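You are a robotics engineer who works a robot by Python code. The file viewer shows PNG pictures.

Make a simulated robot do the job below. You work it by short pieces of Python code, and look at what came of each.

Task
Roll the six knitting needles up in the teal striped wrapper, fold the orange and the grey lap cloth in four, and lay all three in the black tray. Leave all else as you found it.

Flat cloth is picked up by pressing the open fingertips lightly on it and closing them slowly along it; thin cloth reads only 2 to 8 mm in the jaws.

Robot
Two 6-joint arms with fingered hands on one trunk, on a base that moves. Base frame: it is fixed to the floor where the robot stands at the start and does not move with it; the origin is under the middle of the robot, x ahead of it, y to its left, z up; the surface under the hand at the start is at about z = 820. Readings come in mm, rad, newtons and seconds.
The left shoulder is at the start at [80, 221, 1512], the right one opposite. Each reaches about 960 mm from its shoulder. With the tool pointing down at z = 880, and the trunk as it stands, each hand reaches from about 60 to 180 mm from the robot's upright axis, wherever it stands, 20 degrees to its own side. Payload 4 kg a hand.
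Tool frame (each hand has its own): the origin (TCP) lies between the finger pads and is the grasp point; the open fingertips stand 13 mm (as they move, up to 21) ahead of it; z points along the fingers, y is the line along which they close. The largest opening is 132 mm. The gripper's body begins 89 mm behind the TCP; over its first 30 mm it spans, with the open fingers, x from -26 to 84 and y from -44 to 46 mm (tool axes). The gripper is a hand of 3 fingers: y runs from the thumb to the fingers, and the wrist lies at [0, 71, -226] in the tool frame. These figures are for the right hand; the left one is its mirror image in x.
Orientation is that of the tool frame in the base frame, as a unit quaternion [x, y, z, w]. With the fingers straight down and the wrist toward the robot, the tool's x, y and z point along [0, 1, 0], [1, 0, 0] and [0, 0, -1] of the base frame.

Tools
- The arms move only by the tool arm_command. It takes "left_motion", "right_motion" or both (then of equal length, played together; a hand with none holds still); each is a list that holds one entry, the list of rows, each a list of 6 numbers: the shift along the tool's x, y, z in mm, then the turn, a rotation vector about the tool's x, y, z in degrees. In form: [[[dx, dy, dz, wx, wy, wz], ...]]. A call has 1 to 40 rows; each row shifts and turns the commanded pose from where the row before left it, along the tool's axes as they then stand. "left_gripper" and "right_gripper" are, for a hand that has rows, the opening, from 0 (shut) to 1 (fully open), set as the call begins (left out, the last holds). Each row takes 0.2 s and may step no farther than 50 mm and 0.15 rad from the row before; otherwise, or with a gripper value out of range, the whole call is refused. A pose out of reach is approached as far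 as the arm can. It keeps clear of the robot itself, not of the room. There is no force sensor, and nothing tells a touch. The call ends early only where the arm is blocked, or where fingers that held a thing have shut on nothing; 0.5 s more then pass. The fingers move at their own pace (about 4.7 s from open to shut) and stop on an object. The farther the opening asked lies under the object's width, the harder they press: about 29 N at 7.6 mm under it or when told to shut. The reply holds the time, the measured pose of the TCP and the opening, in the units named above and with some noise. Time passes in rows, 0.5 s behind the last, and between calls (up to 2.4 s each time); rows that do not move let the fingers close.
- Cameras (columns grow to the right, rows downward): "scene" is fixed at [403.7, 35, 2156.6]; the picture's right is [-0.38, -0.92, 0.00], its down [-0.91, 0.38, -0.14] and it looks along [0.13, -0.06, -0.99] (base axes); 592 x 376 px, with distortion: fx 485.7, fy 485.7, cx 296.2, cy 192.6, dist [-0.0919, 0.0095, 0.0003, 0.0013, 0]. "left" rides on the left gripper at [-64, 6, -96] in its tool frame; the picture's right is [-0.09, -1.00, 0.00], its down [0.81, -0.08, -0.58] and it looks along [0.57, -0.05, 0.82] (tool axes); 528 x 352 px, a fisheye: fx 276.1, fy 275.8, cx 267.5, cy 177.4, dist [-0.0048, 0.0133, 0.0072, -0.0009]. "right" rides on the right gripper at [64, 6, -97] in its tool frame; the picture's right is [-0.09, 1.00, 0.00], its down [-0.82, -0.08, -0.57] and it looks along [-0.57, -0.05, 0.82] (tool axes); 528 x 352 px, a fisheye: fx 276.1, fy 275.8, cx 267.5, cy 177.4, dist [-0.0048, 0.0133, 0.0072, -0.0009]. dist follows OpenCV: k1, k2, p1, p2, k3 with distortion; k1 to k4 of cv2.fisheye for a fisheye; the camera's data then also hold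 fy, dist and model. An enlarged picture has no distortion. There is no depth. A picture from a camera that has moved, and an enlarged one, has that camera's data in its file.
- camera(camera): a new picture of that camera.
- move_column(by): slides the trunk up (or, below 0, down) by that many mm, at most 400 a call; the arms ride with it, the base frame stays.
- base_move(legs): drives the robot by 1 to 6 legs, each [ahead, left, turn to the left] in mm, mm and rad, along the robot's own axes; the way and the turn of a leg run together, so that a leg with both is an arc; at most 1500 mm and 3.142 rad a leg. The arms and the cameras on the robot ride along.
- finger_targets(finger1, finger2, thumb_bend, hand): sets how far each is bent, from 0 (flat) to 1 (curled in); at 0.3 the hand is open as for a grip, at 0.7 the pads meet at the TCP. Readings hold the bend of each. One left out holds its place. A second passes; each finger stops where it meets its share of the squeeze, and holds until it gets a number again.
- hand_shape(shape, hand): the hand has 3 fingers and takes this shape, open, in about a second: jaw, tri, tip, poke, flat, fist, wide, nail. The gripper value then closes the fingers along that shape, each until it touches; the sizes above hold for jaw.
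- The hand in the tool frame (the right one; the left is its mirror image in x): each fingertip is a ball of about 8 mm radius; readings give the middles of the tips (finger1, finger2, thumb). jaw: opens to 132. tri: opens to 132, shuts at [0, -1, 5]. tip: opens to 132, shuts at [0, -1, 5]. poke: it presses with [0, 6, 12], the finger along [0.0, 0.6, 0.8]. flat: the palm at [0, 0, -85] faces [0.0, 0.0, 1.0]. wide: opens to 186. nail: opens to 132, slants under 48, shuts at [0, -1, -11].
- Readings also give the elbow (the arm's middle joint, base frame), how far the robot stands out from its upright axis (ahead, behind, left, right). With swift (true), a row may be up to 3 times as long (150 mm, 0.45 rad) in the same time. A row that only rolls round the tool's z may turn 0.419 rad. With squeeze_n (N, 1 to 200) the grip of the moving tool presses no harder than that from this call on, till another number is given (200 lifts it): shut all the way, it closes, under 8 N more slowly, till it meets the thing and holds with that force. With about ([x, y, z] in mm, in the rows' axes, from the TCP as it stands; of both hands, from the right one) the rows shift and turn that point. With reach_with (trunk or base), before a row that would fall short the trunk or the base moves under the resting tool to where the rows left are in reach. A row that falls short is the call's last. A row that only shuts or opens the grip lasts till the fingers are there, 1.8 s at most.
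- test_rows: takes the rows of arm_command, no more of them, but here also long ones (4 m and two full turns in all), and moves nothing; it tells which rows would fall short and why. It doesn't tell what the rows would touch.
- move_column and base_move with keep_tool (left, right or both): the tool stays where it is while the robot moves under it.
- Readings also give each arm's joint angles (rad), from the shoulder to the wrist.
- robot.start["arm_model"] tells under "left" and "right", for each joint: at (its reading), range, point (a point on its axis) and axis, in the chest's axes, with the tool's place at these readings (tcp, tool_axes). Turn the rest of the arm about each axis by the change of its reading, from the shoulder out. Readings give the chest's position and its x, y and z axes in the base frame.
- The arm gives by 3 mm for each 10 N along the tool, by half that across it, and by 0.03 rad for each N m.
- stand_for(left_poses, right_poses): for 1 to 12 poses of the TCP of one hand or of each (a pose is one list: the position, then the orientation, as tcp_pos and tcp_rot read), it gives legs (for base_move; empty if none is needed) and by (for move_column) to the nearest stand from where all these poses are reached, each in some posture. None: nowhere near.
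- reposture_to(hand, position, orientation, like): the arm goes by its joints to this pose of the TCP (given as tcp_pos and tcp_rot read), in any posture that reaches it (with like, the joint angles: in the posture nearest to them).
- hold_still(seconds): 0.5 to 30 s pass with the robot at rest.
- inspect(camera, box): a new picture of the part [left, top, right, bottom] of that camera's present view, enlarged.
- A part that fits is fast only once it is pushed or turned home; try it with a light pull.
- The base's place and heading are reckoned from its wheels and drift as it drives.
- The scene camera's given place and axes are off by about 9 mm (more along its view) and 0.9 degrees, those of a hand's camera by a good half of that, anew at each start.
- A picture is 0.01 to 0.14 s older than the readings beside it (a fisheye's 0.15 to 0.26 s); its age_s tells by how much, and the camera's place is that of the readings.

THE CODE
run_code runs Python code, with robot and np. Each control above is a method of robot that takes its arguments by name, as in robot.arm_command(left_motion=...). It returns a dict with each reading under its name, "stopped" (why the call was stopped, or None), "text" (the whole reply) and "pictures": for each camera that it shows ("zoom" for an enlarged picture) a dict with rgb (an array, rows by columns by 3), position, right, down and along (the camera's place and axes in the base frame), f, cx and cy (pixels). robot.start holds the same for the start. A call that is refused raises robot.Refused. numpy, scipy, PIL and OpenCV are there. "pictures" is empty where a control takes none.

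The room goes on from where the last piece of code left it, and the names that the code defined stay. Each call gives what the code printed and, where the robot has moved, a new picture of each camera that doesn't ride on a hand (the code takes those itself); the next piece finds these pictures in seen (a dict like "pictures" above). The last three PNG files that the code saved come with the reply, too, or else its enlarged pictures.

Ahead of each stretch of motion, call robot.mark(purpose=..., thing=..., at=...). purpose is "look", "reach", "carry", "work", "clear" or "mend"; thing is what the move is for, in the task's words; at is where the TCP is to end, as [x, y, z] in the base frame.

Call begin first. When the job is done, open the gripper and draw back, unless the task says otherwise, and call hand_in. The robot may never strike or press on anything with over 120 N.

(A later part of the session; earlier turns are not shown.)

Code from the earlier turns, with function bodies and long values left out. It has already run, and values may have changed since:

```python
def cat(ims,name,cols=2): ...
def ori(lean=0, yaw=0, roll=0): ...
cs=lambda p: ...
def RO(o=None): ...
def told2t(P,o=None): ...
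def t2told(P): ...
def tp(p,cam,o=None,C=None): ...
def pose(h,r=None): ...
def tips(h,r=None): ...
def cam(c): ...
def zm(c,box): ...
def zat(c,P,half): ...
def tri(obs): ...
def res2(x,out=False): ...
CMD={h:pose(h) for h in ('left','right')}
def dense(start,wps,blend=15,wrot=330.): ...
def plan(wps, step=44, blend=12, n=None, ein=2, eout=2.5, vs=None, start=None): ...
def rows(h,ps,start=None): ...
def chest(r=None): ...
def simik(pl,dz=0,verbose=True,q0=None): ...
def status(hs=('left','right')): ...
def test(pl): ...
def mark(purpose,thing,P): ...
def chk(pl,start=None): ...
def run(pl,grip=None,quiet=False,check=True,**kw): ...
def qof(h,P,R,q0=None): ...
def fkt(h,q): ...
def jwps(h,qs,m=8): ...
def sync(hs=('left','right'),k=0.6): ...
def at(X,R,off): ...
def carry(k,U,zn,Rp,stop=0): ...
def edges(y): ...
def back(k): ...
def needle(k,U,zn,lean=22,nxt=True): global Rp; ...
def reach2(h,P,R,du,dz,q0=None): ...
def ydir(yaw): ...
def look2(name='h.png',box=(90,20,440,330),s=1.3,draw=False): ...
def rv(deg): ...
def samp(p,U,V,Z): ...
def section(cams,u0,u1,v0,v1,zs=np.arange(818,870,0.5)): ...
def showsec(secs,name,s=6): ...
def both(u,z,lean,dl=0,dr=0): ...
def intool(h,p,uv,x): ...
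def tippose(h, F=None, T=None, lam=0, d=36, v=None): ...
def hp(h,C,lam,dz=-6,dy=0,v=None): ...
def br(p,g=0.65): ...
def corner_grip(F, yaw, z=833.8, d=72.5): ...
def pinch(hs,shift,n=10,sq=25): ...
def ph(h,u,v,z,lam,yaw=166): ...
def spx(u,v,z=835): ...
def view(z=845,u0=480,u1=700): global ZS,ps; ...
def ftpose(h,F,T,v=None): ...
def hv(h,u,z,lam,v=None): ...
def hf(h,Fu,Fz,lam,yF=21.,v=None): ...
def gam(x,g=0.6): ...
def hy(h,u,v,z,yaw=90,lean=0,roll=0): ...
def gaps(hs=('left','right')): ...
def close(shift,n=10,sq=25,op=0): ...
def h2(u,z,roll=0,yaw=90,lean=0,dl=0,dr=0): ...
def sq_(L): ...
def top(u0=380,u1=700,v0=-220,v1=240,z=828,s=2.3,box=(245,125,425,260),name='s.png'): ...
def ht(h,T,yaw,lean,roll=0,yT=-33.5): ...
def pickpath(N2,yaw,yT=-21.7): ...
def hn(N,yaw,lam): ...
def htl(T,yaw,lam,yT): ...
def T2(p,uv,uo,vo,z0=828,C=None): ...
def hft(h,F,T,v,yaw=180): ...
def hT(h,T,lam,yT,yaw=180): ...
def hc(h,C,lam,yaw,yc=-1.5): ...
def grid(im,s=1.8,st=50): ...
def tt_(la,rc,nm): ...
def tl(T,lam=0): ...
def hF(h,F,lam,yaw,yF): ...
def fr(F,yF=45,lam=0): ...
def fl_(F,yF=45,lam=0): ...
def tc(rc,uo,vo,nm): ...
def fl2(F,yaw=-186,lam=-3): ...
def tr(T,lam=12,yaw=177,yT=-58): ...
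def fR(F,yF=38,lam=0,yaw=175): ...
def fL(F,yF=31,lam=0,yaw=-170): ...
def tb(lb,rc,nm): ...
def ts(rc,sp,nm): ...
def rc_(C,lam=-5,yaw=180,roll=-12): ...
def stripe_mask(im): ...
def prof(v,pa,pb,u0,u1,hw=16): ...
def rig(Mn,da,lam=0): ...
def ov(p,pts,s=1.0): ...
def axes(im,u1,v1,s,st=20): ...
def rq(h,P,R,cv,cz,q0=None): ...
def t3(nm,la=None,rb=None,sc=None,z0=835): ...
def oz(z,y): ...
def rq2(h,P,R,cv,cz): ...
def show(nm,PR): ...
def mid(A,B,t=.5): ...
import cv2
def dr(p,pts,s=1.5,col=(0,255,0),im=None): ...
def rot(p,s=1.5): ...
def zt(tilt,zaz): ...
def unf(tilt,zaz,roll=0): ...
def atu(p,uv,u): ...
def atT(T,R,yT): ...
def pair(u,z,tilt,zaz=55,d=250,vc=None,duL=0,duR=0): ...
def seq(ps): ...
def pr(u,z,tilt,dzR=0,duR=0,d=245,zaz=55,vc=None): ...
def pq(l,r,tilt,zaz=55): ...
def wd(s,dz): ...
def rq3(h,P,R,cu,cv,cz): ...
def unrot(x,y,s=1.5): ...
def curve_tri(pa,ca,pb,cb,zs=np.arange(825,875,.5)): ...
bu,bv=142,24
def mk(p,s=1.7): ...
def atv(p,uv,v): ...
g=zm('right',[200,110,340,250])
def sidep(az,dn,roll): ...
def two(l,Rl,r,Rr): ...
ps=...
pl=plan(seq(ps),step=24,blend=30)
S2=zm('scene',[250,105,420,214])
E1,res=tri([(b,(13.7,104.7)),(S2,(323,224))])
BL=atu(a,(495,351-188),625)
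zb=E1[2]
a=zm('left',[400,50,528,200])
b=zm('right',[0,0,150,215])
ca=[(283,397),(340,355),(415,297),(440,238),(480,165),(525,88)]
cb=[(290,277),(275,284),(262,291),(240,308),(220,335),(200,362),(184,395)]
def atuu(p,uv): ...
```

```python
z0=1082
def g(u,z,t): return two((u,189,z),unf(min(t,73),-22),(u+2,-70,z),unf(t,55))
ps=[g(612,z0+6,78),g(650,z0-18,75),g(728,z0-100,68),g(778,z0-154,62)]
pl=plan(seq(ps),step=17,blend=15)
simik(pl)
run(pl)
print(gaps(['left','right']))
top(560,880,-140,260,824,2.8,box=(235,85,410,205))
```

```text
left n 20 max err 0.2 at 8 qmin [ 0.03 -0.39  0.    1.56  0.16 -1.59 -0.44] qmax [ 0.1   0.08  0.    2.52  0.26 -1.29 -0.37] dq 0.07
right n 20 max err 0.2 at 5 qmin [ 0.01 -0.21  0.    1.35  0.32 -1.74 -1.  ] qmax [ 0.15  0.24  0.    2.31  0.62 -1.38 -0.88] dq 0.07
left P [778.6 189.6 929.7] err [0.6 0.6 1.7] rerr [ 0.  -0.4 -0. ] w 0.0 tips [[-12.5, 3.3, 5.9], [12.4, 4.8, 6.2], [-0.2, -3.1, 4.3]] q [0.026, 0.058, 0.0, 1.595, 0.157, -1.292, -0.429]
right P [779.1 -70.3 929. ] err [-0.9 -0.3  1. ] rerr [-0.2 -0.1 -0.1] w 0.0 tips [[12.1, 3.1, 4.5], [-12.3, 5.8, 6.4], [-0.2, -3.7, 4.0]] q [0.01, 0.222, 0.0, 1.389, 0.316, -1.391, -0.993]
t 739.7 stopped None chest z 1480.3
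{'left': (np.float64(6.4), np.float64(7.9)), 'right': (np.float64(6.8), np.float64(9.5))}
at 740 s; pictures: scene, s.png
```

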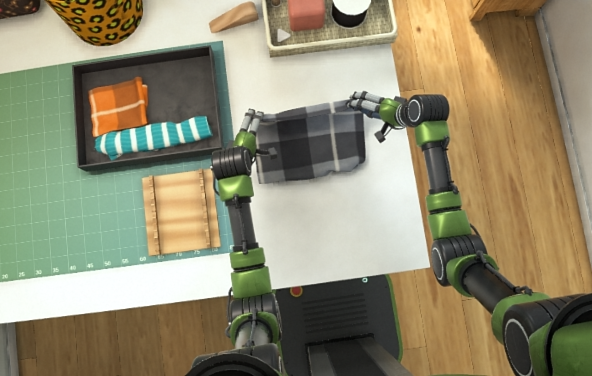

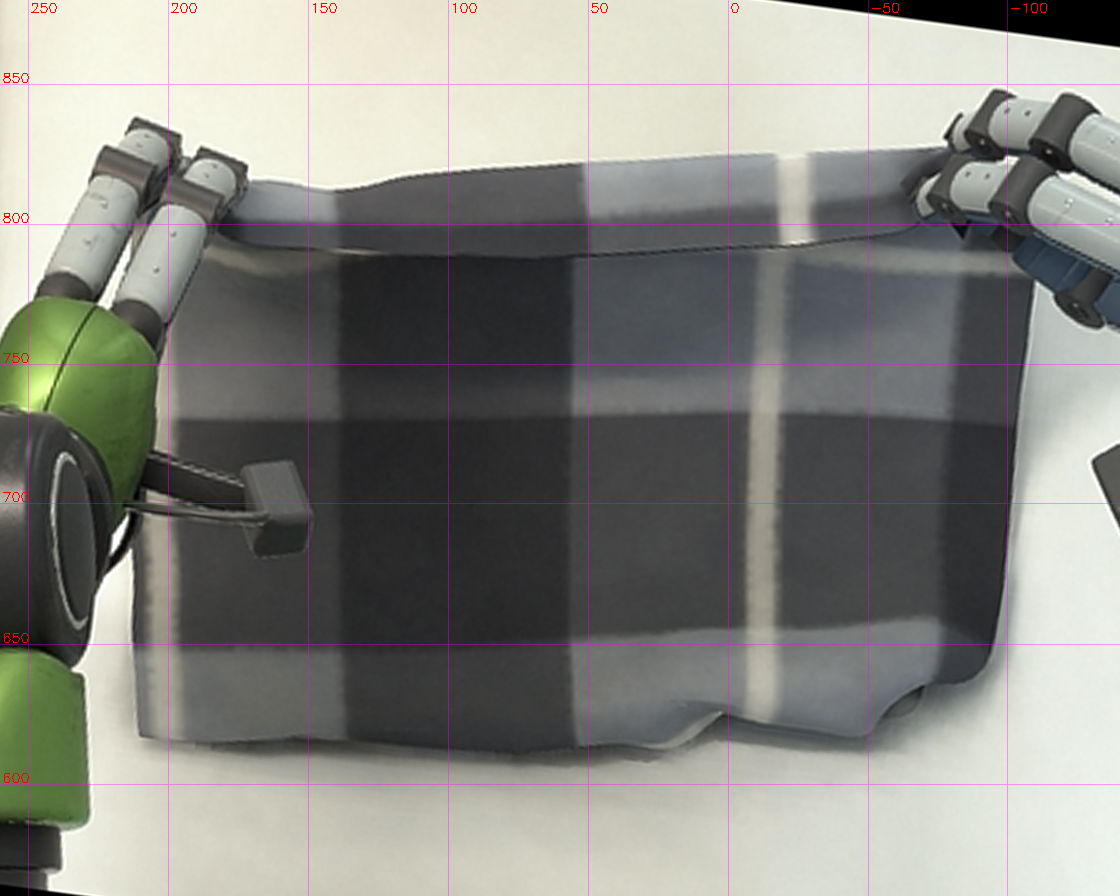

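```python
S2=zat('scene',(625,-20,828),24); S3=zat('scene',(625,140,828),24)
cat([grid(S2['rgb'],2.2)],'z53a.png',cols=1); cat([grid(S3['rgb'],2.2)],'z53b.png',cols=1)
```

```text
at 740 s; pictures: z53a.png, z53b.png
```

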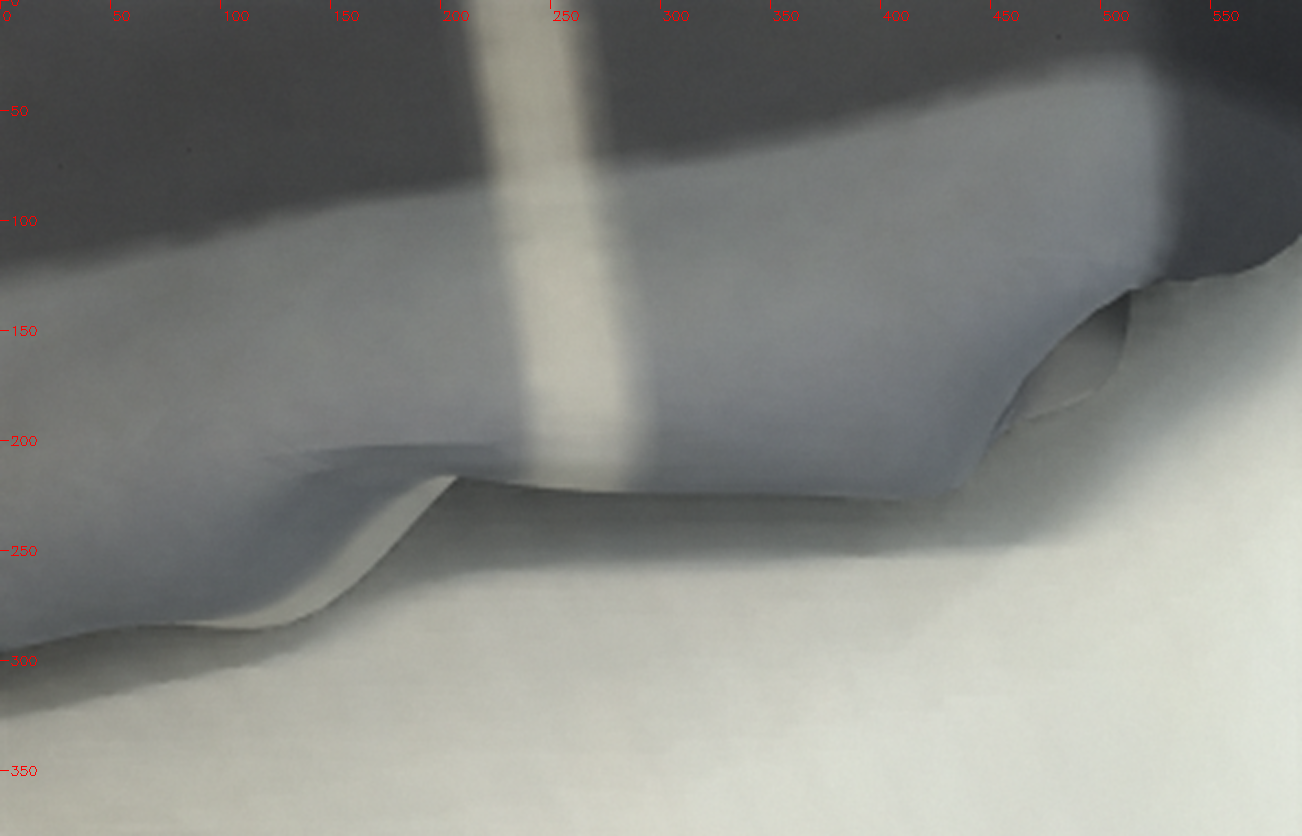

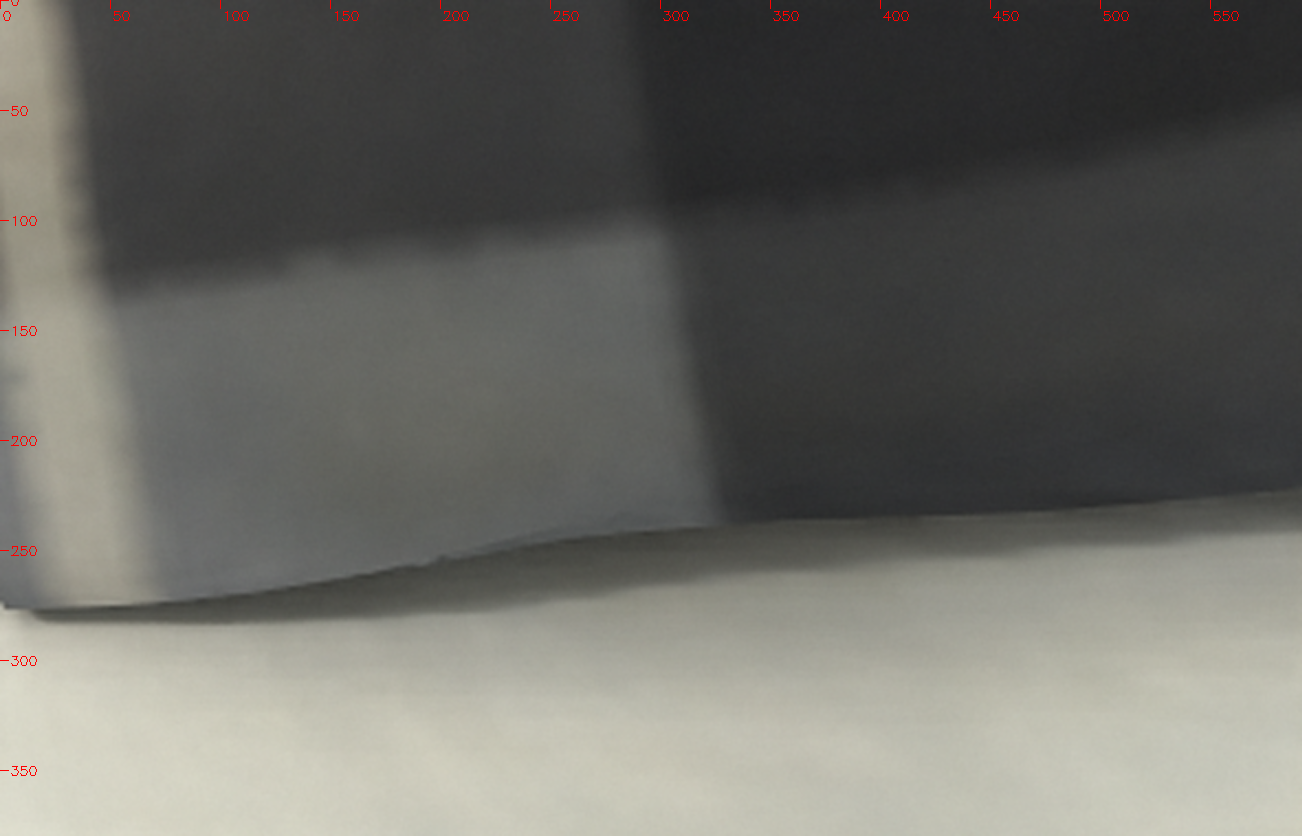

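```python
def g(u,z,t,d=262): return two((u,59.5+d/2,z),unf(min(t,73),-22),(u+2,59.5-d/2,z),unf(t,55))
ps=[g(778,1040,70),g(785,1100,75),g(800,1150,78)]
pl=plan(seq(ps),step=28,blend=15)
simik(pl)
mark('mend','grey lap cloth',ps[-1]['right'][0])
run(pl)
print(gaps(['left','right']))
a=zm('left',[400,30,528,200]); b=zm('right',[0,0,150,215]); S2=zm('scene',[235,55,405,164])
cat([grid(a['rgb'],1.6),grid(b['rgb'],1.6)],'z54a.png'); cat([grid(S2['rgb'],2)],'z54b.png',cols=1)
```

```text
left n 11 max err 0.0 at 10 qmin [ 0.03  0.04  0.    1.59  0.16 -1.65 -0.43] qmax [ 0.06  0.17  0.    2.01  0.24 -1.3  -0.36] dq 0.07
right n 11 max err 0.1 at 0 qmin [ 0.01  0.22  0.    1.38  0.33 -1.68 -0.99] qmax [ 0.08  0.31  0.    1.76  0.56 -1.39 -0.87] dq 0.07
left P [ 799.4  190.1 1152.2] err [-0.6 -0.4  2.2] rerr [ 0.2 -0.5  0.2] w 0.0 tips [[-12.5, 3.3, 5.9], [12.4, 4.8, 6.2], [-0.2, -3.1, 4.3]] q [0.052, 0.161, 0.0, 2.037, 0.229, -1.649, -0.353]
right P [ 801.3  -71.  1150.7] err [-0.7  0.5  0.7] rerr [-0.1 -0.  -0. ] w 0.0 tips [[12.1, 3.1, 4.5], [-12.3, 5.8, 6.4], [1.1, -4.7, 4.6]] q [0.084, 0.3, 0.0, 1.785, 0.564, -1.686, -0.86]
t 742.6 stopped None chest z 1480.3
{'left': (np.float64(6.4), np.float64(7.9)), 'right': (np.float64(7.8), np.float64(10.5))}
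at 743 s; pictures: scene, z54a.png, z54b.png
```

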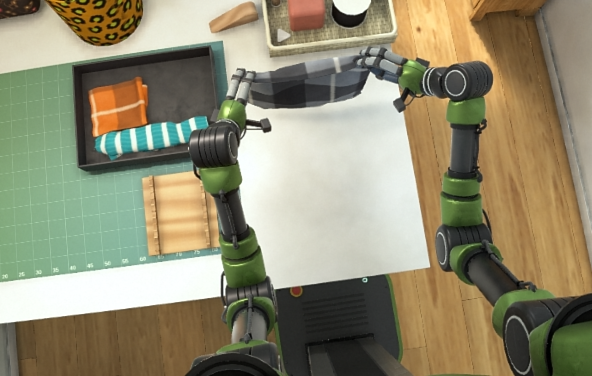

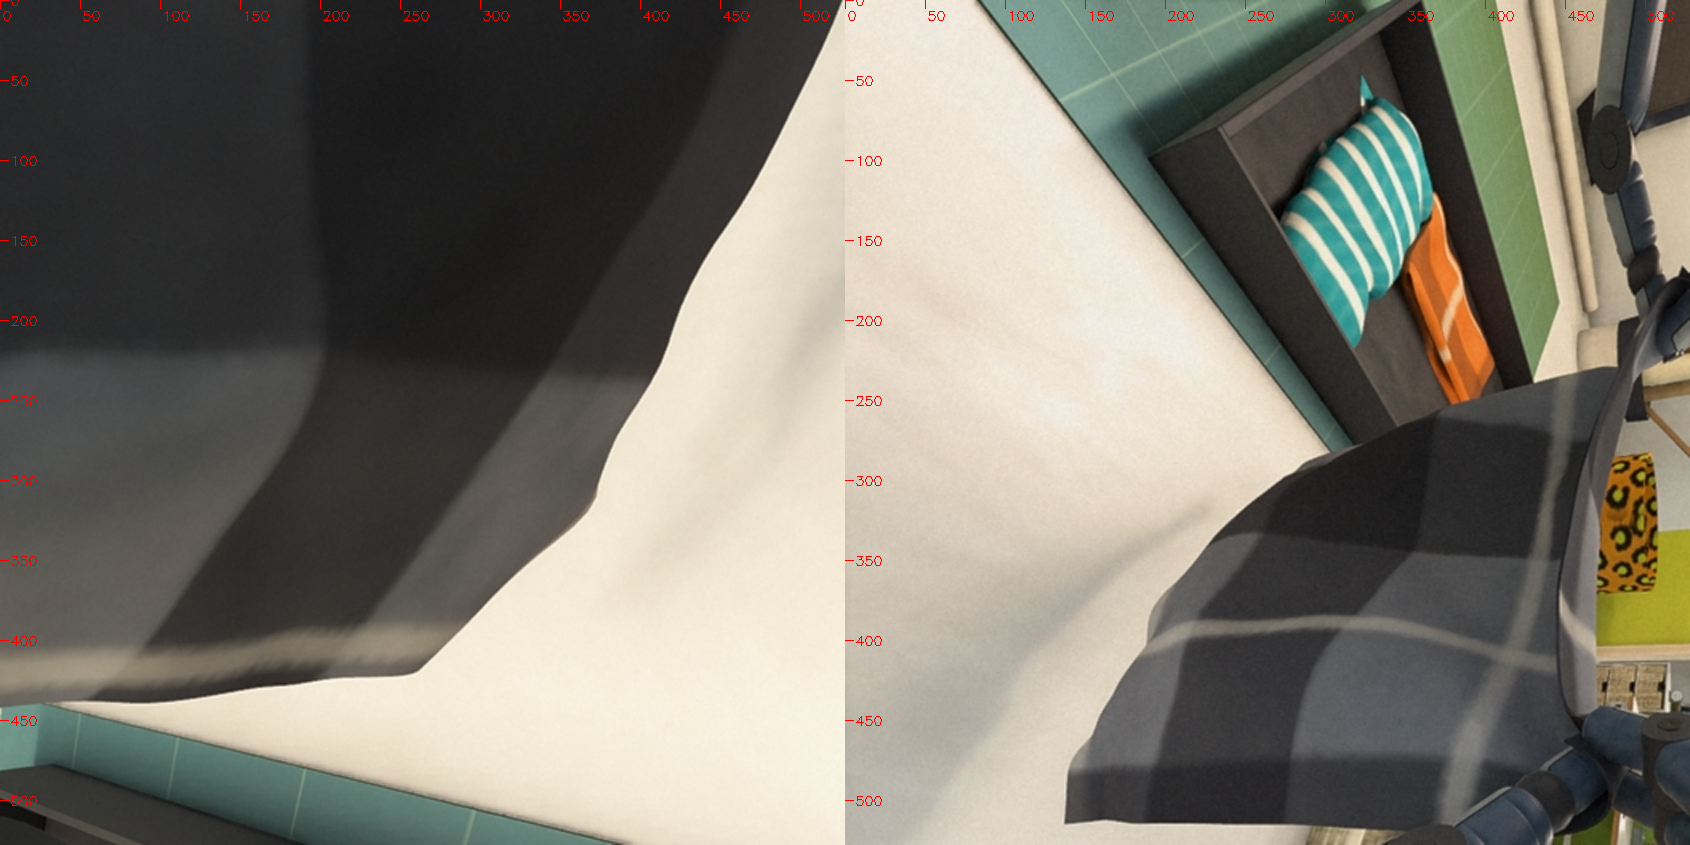

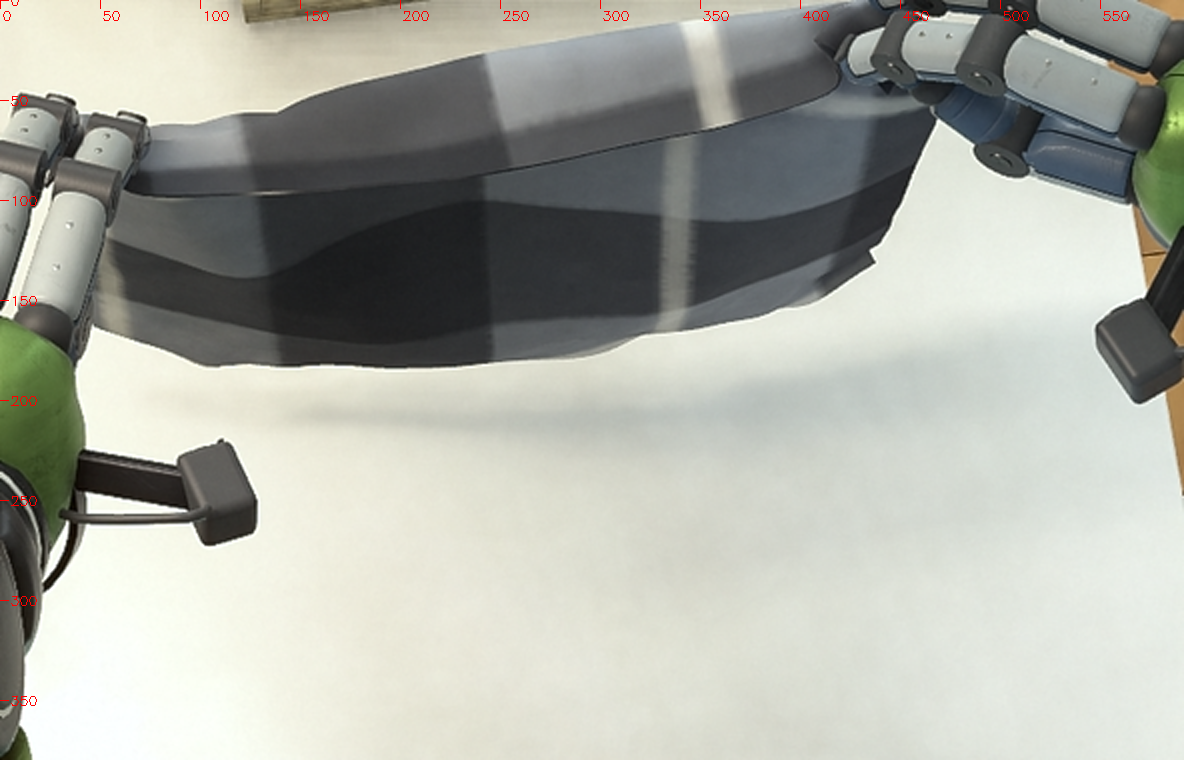

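```python
ps=[g(790,1095,76),g(745,1045,73),g(665,985,68)]
pl=plan(seq(ps),step=22,blend=15)
simik(pl)
run(pl)
print(gaps(['left','right']))
top(600,900,-140,260,824,2.8,box=(235,75,410,195))
a=cam('left'); b=cam('right')
cat([cv2.resize(np.rot90(a['rgb'],-1),None,fx=1.5,fy=1.5,interpolation=cv2.INTER_CUBIC),cv2.resize(np.rot90(b['rgb'],1),None,fx=1.5,fy=1.5,interpolation=cv2.INTER_CUBIC)],'z55a.png')
```

```text
left n 13 max err 0.2 at 0 qmin [ 0.06 -0.27  0.    1.95  0.21 -1.64 -0.46] qmax [ 0.07  0.16  0.    2.02  0.24 -1.32 -0.36] dq 0.05
right n 13 max err 0.1 at 11 qmin [ 0.06 -0.09  0.    1.71  0.41 -1.67 -0.99] qmax [ 0.08  0.3   0.    1.86  0.56 -1.51 -0.87] dq 0.04
left P [666.1 190.6 986.4] err [1.1 0.1 1.4] rerr [-0.  -0.3  0.3] w 0.0 tips [[-12.5, 3.3, 5.9], [12.4, 4.8, 6.2], [-0.2, -3.1, 4.3]] q [0.063, -0.278, 0.0, 2.037, 0.211, -1.309, -0.452]
right P [666.8 -71.2 986.1] err [-0.2  0.3  1.1] rerr [-0.2  0.1 -0.1] w 0.0 tips [[12.1, 3.1, 4.5], [-12.3, 5.8, 6.4], [-0.2, -4.3, 3.3]] q [0.058, -0.099, 0.0, 1.88, 0.408, -1.513, -0.983]
t 747.9 stopped None chest z 1480.3
{'left': (np.float64(6.4), np.float64(7.9)), 'right': (np.float64(7.4), np.float64(10.1))}
at 748 s; pictures: scene, s.png, z55a.png
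```

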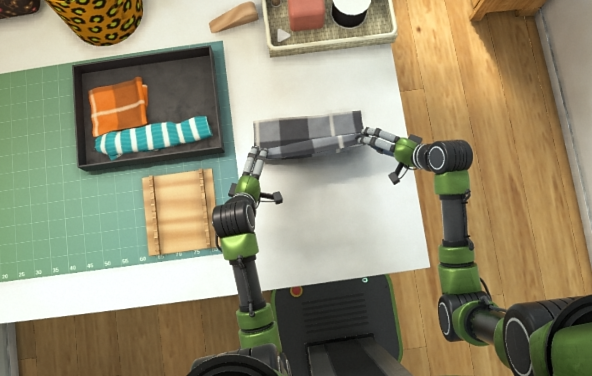

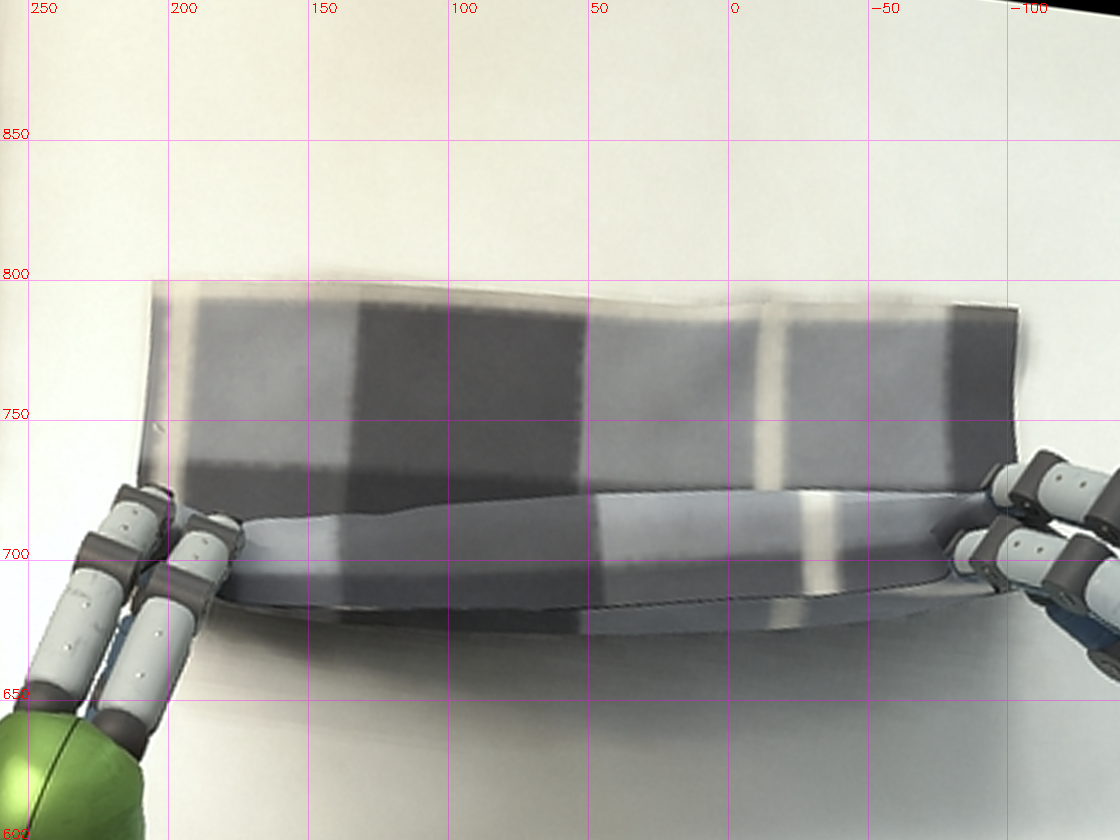

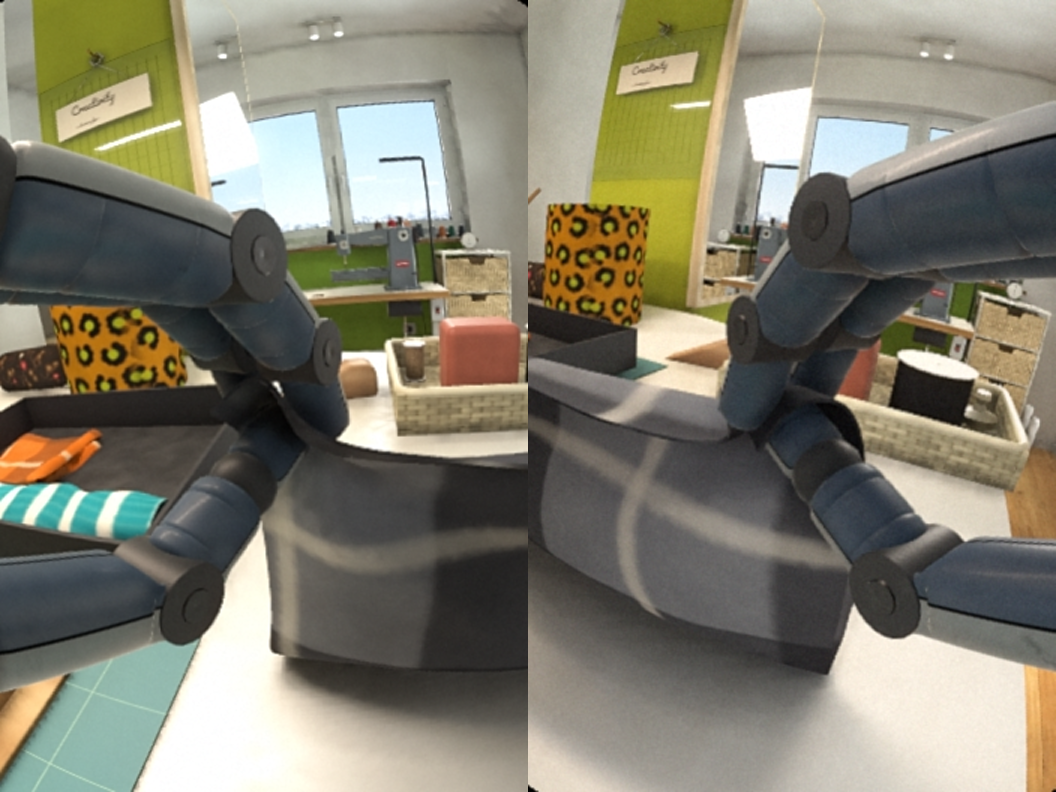

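```python
ps=[g(640,1050,72,263),g(615,1095,75,264),g(608,1130,77,264)]
pl=plan(seq(ps),step=18,blend=15)
simik(pl)
run(pl)
print(gaps(['left','right']))
a=zm('left',[400,30,528,200]); b=zm('right',[0,0,150,215]); S2=zm('scene',[250,105,420,214])
cat([grid(a['rgb'],1.6),grid(b['rgb'],1.6)],'z56a.png'); cat([grid(S2['rgb'],2)],'z56b.png',cols=1)
```

```text
left n 11 max err 0.1 at 1 qmin [ 0.07 -0.38  0.    2.03  0.22 -1.6  -0.46] qmax [ 0.11 -0.27  0.    2.48  0.26 -1.32 -0.42] dq 0.05
right n 11 max err 0.2 at 9 qmin [ 0.06 -0.19  0.    1.87  0.42 -1.75 -0.99] qmax [ 0.14 -0.09  0.    2.3   0.57 -1.51 -0.88] dq 0.05
left P [ 607.4  191.1 1130.6] err [-0.6 -0.4  0.6] rerr [-0.  -0.2  0.4] w 0.0 tips [[-12.5, 3.3, 5.9], [12.4, 4.8, 6.2], [-0.2, -3.1, 4.3]] q [0.106, -0.379, 0.0, 2.499, 0.257, -1.593, -0.408]
right P [ 609.   -71.8 1130.9] err [-1.   0.7  0.9] rerr [-0.2  0.2 -0.1] w 0.0 tips [[12.1, 3.1, 4.5], [-12.3, 5.8, 6.4], [-0.2, -4.3, 3.3]] q [0.138, -0.197, 0.0, 2.318, 0.572, -1.756, -0.88]
t 750.7 stopped None chest z 1480.3
{'left': (np.float64(6.4), np.float64(7.9)), 'right': (np.float64(7.4), np.float64(10.1))}
at 751 s; pictures: scene, z56a.png, z56b.png
```

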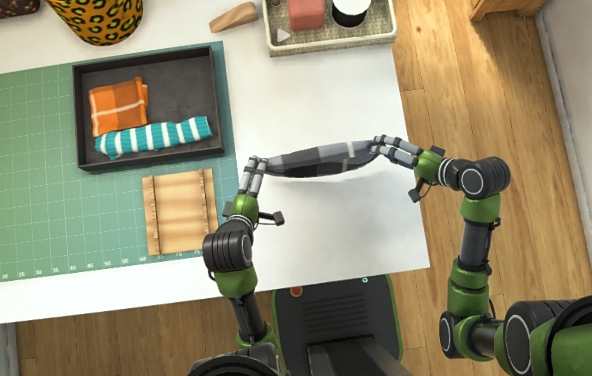

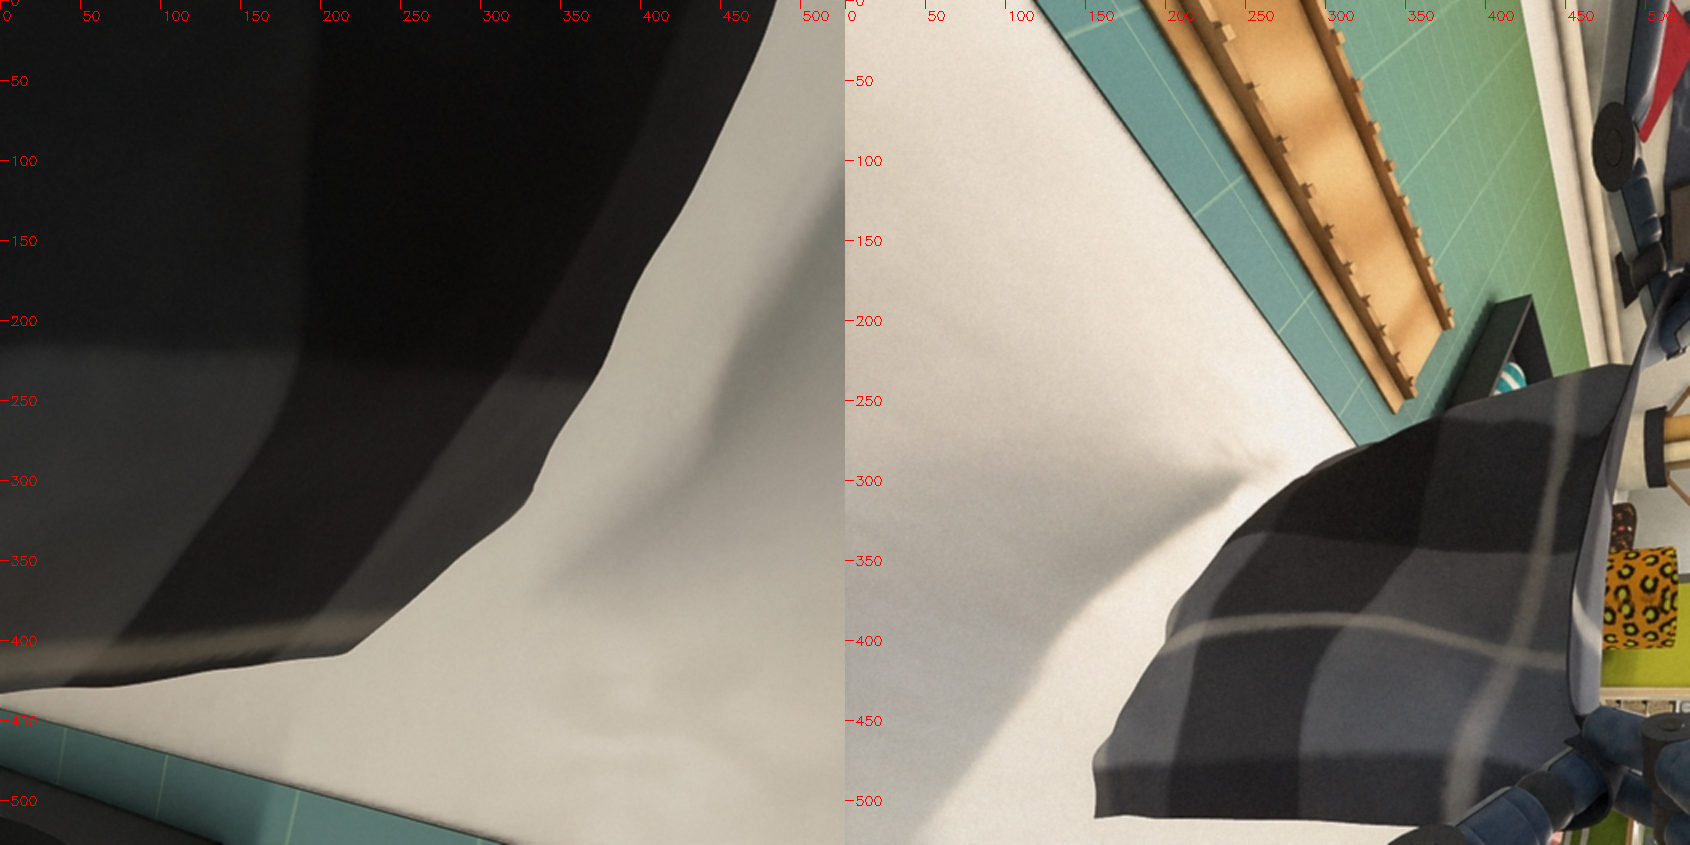

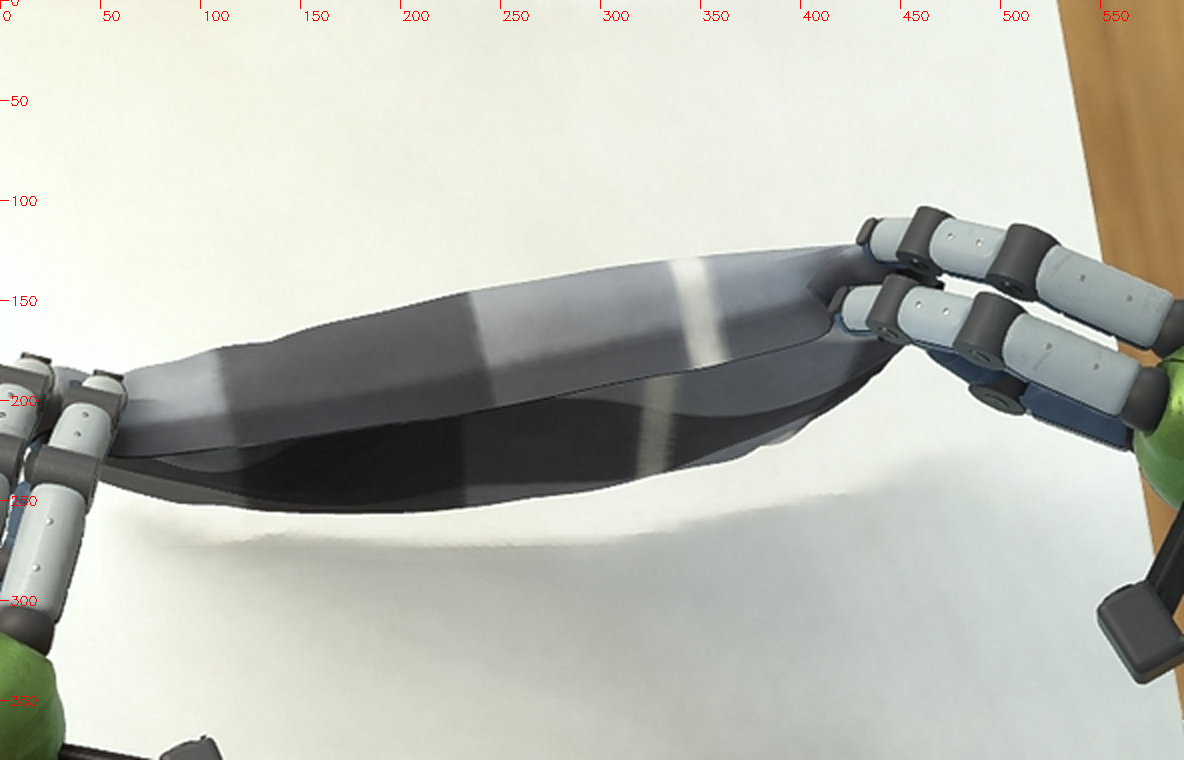

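```python
def rr(t,roll): # right hand: pointing left with tilt t, rolled about its own axis
    return unf(t,80,roll)
print('roll sign check x:',rr(60,90)[:,0],rr(60,-90)[:,0])
for cz in (1480,1430):
  print('chest',cz)
  for u,z,t,az in ((560,1045,62,-22),(480,985,52,-22),(440,938,42,-22),(440,938,30,-22),(490,935,20,-15),(540,905,0,0),(540,905,5,-30),(575,865,-15,0),(588,838,-25,0),(588,838,-25,20),(588,838,-25,-25),(588,838,-35,0)):
    e,q=rq3('left',(u,190,z),ori(t,az),bu,bv,cz); print('  L',u,z,t,az,'%.1f'%e,q)
  for u,z,t,r in ((560,1045,70,15),(480,985,62,45),(440,938,58,70),(490,935,55,100),(540,905,50,135),(575,865,45,165),(588,845,40,175)):
    e,q=rq3('right',(u,-72,z),rr(t,r),bu,bv,cz); print('  R',u,z,t,r,'%.1f'%e,q)
```

```text
roll sign check x: [0.09 0.49 0.87] [-0.09 -0.49 -0.87]
chest 1480
  L 560 1045 62 -22 0.0 [ 0.04 -0.49  0.    2.41  0.16 -1.57 -0.4 ]
  L 480 985 52 -22 0.1 [-0.03 -0.67  0.    2.4   0.07 -1.53 -0.35]
  L 440 938 42 -22 0.0 [-0.13 -0.69  0.    2.33  0.01 -1.61 -0.25]
  L 440 938 30 -22 0.0 [-0.2  -0.55  0.    2.31 -0.03 -1.93 -0.2 ]
  L 490 935 20 -15 67.1 [-0.19 -0.29  0.    2.16 -0.03 -2.01 -0.08]
  L 540 905 0 0 160.8 [-0.13  0.05  0.    1.78  0.14 -2.01  0.21]
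  L 540 905 5 -30 118.6 [-0.22 -0.01  0.    1.83 -0.25 -2.01 -0.43]
  L 575 865 -15 0 153.7 [-0.1   0.32  0.    1.23  0.14 -2.01  0.17]
  L 588 838 -25 0 88.9 [-0.1   0.59  0.    0.57  0.12 -2.01  0.12]
  L 588 838 -25 20 84.8 [ 0.01  0.52  0.    0.7   0.41 -2.01  0.43]
  L 588 838 -25 -25 88.9 [-0.24  0.57  0.    0.61 -0.24 -2.01 -0.25]
  L 588 838 -35 0 41.7 [-0.1   0.64  0.    0.45  0.13 -2.01  0.12]
  R 560 1045 70 15 11.6 [ 0.19 -0.1   0.    2.02  0.6  -2.01 -1.18]
  R 480 985 62 45 68.6 [ 0.21 -0.25  0.    2.02  0.6  -2.01 -0.82]
  R 440 938 58 70 91.0 [ 0.26 -0.3   0.    1.91  0.7  -2.01 -0.5 ]
  R 490 935 55 100 102.2 [ 0.28 -0.16  0.    1.71  1.05 -2.01  0.14]
  R 540 905 50 135 22.8 [ 0.25 -0.06  0.    1.46  1.31 -2.01  0.72]
  R 575 865 45 165 0.0 [ 0.24 -0.02  0.    1.31  1.41 -1.76  1.09]
  R 588 845 40 175 0.0 [ 0.21 -0.01  0.    1.3   1.38 -1.61  1.22]
chest 1430
  L 560 1045 62 -22 0.0 [ 0.04 -0.44  0.    2.53  0.16 -1.74 -0.37]
  L 480 985 52 -22 0.1 [-0.03 -0.65  0.    2.54  0.07 -1.69 -0.34]
  L 440 938 42 -22 0.0 [-0.13 -0.69  0.    2.47  0.01 -1.76 -0.25]
  L 440 938 30 -22 27.7 [-0.2  -0.52  0.    2.45 -0.04 -2.01 -0.2 ]
  L 490 935 20 -15 129.7 [-0.2  -0.25  0.    2.32 -0.03 -2.01 -0.09]
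  L 540 905 0 0 238.3 [-0.11  0.08  0.    2.01  0.19 -2.01  0.26]
  L 540 905 5 -30 182.0 [-0.24  0.02  0.    2.   -0.31 -2.01 -0.5 ]
  L 575 865 -15 0 231.7 [-0.09  0.31  0.    1.49  0.19 -2.01  0.23]
  L 588 838 -25 0 188.8 [-0.09  0.49  0.    1.    0.16 -2.01  0.18]
  L 588 838 -25 20 157.0 [ 0.03  0.44  0.    1.02  0.51 -2.01  0.57]
  L 588 838 -25 -25 178.7 [-0.25  0.48  0.    1.   -0.32 -2.01 -0.35]
  L 588 838 -35 0 79.2 [-0.1   0.86  0.    0.1   0.12 -2.01  0.1 ]
  R 560 1045 70 15 51.0 [ 0.2  -0.05  0.    2.13  0.66 -2.01 -1.08]
  R 480 985 62 45 116.0 [ 0.23 -0.22  0.    2.17  0.69 -2.01 -0.7 ]
  R 440 938 58 70 137.8 [ 0.3  -0.3   0.    2.08  0.8  -2.01 -0.37]
  R 490 935 55 100 128.9 [ 0.3  -0.16  0.    1.87  1.18 -2.01  0.32]
  R 540 905 50 135 33.0 [ 0.25 -0.08  0.    1.64  1.39 -2.01  0.89]
  R 575 865 45 165 0.0 [ 0.24 -0.06  0.    1.51  1.44 -1.79  1.24]
  R 588 845 40 175 0.0 [ 0.21 -0.06  0.    1.5   1.38 -1.63  1.37]
at 751 s; pictures: none, as the robot has not moved
```

```python
mark('mend','grey lap cloth',(248,59,1060))
last=robot.base_move(legs=[[-355,0,0]]); print(last['stopped'])
CMD['left']=pose('left'); CMD['right']=pose('right'); status()
print(gaps(['left','right']))
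S2=zm('scene',[265,240,435,349])
cat([grid(S2['rgb'],2)],'z57.png',cols=1)
```

```text
None
left P [ 250.1  188.4 1131.5] err [0. 0. 0.] rerr [0. 0. 0.] w 0.0 tips [[-12.5, 3.3, 5.9], [12.4, 4.8, 6.2], [-0.2, -3.1, 4.3]] q [0.105, -0.38, 0.0, 2.499, 0.257, -1.593, -0.408]
right P [ 251.2  -74.5 1131.5] err [0. 0. 0.] rerr [0. 0. 0.] w 0.0 tips [[12.1, 3.1, 4.5], [-12.3, 5.8, 6.4], [-0.2, -4.3, 3.3]] q [0.138, -0.197, 0.0, 2.318, 0.574, -1.756, -0.88]
t 754.5 stopped None chest z 1480.3
{'left': (np.float64(6.4), np.float64(7.9)), 'right': (np.float64(7.4), np.float64(10.1))}
at 755 s; pictures: scene, z57.png
```

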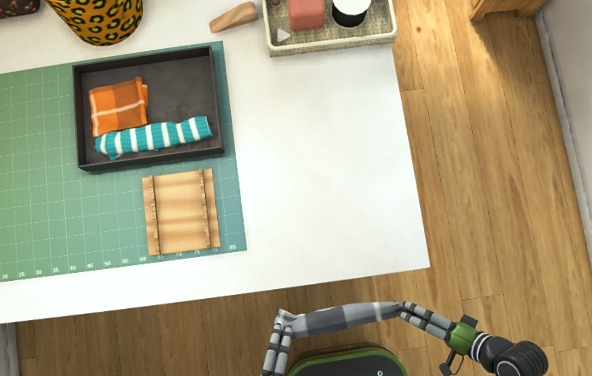

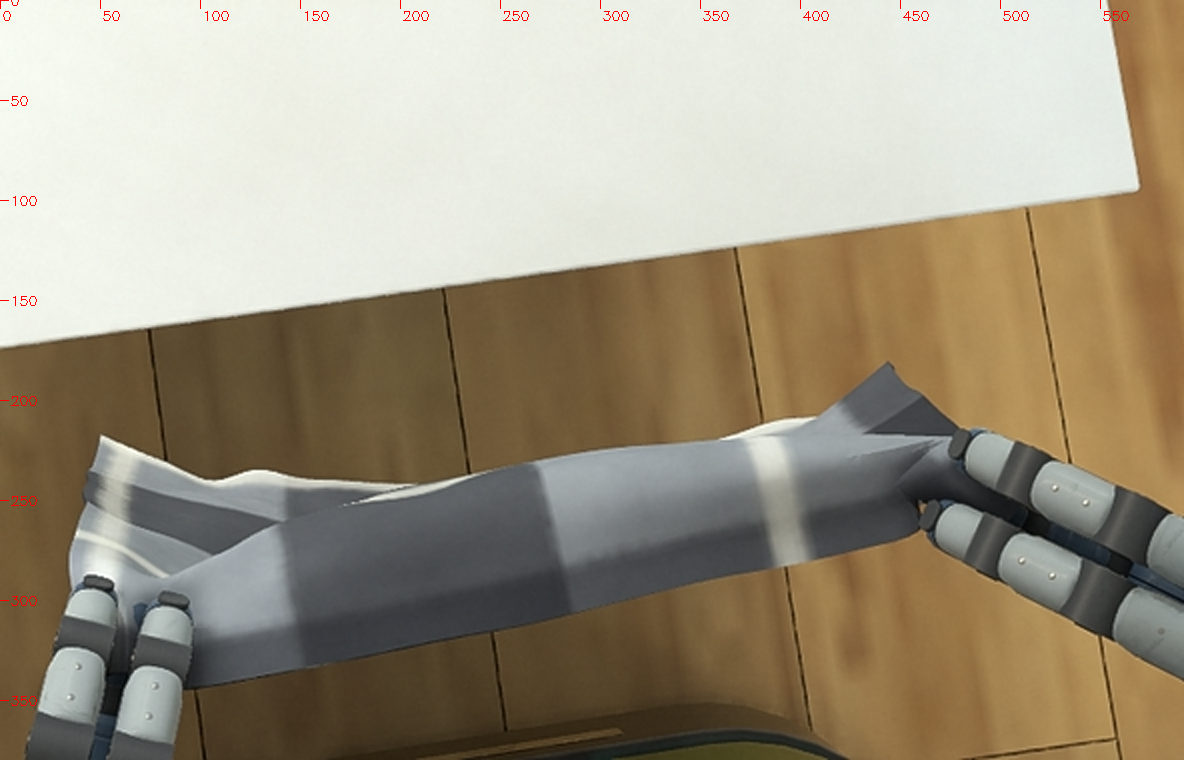

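```python
def g(u,z,t,d=262,vc=57): return two((u,vc+d/2,z),unf(min(t,73),-22),(u+1,vc-d/2,z),unf(t,55))
ps=[g(266,1062,74),g(390,1045,72),g(468,1005,68),g(532,938,62)]
pl=plan(seq(ps),step=22,blend=20)
simik(pl)
mark('work','grey lap cloth',ps[-1]['right'][0])
run(pl)
print(gaps(['left','right']))
top(300,620,-140,260,824,2.8,box=(250,170,425,300))
```

```text
left n 20 max err 0.1 at 19 qmin [ 0.02 -0.38  0.    1.15  0.16 -1.58 -0.45] qmax [ 0.11  0.4   0.    2.47  0.26 -1.2  -0.41] dq 0.11
right n 20 max err 0.1 at 19 qmin [ 0.01 -0.19  0.    0.78  0.34 -1.74 -1.06] qmax [ 0.13  0.63  0.    2.29  0.57 -1.2  -0.88] dq 0.14
left P [533.7 187.8 937.3] err [ 1.7 -0.2 -0.7] rerr [0.2 0.  0.1] w 0.0 tips [[-12.5, 3.3, 5.9], [12.4, 4.8, 6.2], [-0.2, -3.1, 4.3]] q [0.021, 0.374, 0.0, 1.199, 0.155, -1.218, -0.431]
right P [535.1 -74.4 937.3] err [ 2.1 -0.4 -0.7] rerr [-0.1  0.2 -0.2] w 0.0 tips [[12.1, 3.1, 4.5], [-12.3, 5.8, 6.4], [-0.2, -4.3, 3.3]] q [0.01, 0.592, 0.0, 0.848, 0.332, -1.232, -1.047]
t 759.7 stopped None chest z 1480.3
{'left': (np.float64(6.4), np.float64(7.9)), 'right': (np.float64(7.4), np.float64(10.1))}
at 760 s; pictures: scene, s.png
```

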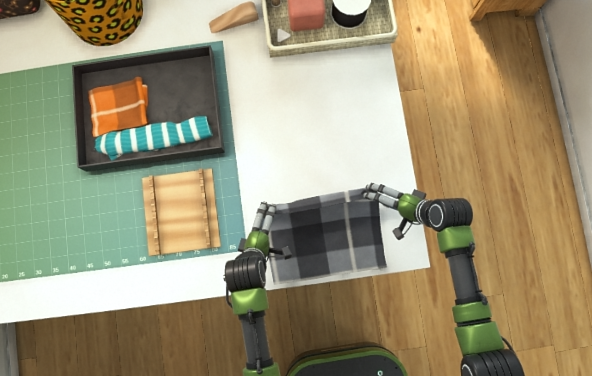

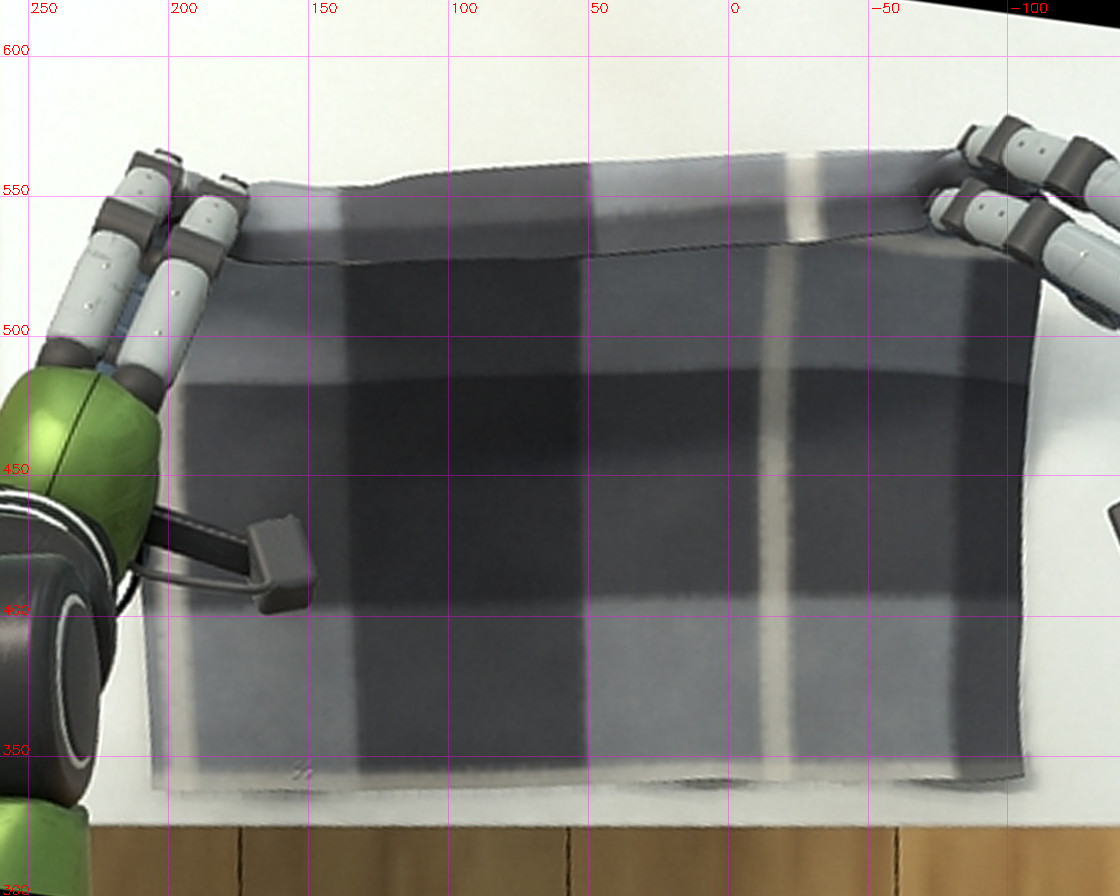

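```python
def g2(u,z,t,vc): return two((u,vc+130.5,z),unf(t,-22),(u+3,vc-130.5,z),unf(t,55))
ps=[g2(500,930,61,56),g2(467,932,60,55),g2(429,920,56,54),g2(400,897,52,53),g2(381,871,48,52.5)]
pl=plan(seq(ps),step=14,blend=12)
simik(pl)
run(pl)
print(gaps(['left','right']))
top(300,540,-140,240,828,3.2,box=(255,190,415,295))
```

```text
left n 15 max err 0.2 at 8 qmin [-0.02  0.08  0.    1.19  0.05 -1.45 -0.43] qmax [ 0.02  0.37  0.    1.53  0.16 -1.22 -0.36] dq 0.05
right n 15 max err 0.2 at 10 qmin [-0.06  0.21  0.    0.84  0.11 -1.46 -1.05] qmax [ 0.01  0.59  0.    1.35  0.33 -1.23 -0.91] dq 0.07
left P [382.6 182.8 870.6] err [ 1.6 -0.2 -0.4] rerr [-0.  0.  0.] w 0.0 tips [[-12.5, 3.3, 5.9], [12.4, 4.8, 6.2], [-0.2, -3.1, 4.3]] q [-0.026, 0.07, 0.0, 1.513, 0.049, -1.45, -0.358]
right P [385.9 -78.6 870.4] err [ 1.9 -0.6 -0.6] rerr [0.  0.  0.1] w 0.0 tips [[12.1, 3.1, 4.5], [-12.3, 5.8, 6.4], [-0.2, -4.3, 3.3]] q [-0.058, 0.202, 0.0, 1.346, 0.11, -1.459, -0.911]
t 763.3 stopped None chest z 1480.3
{'left': (np.float64(6.4), np.float64(7.9)), 'right': (np.float64(7.4), np.float64(10.1))}
at 763 s; pictures: scene, s.png
```

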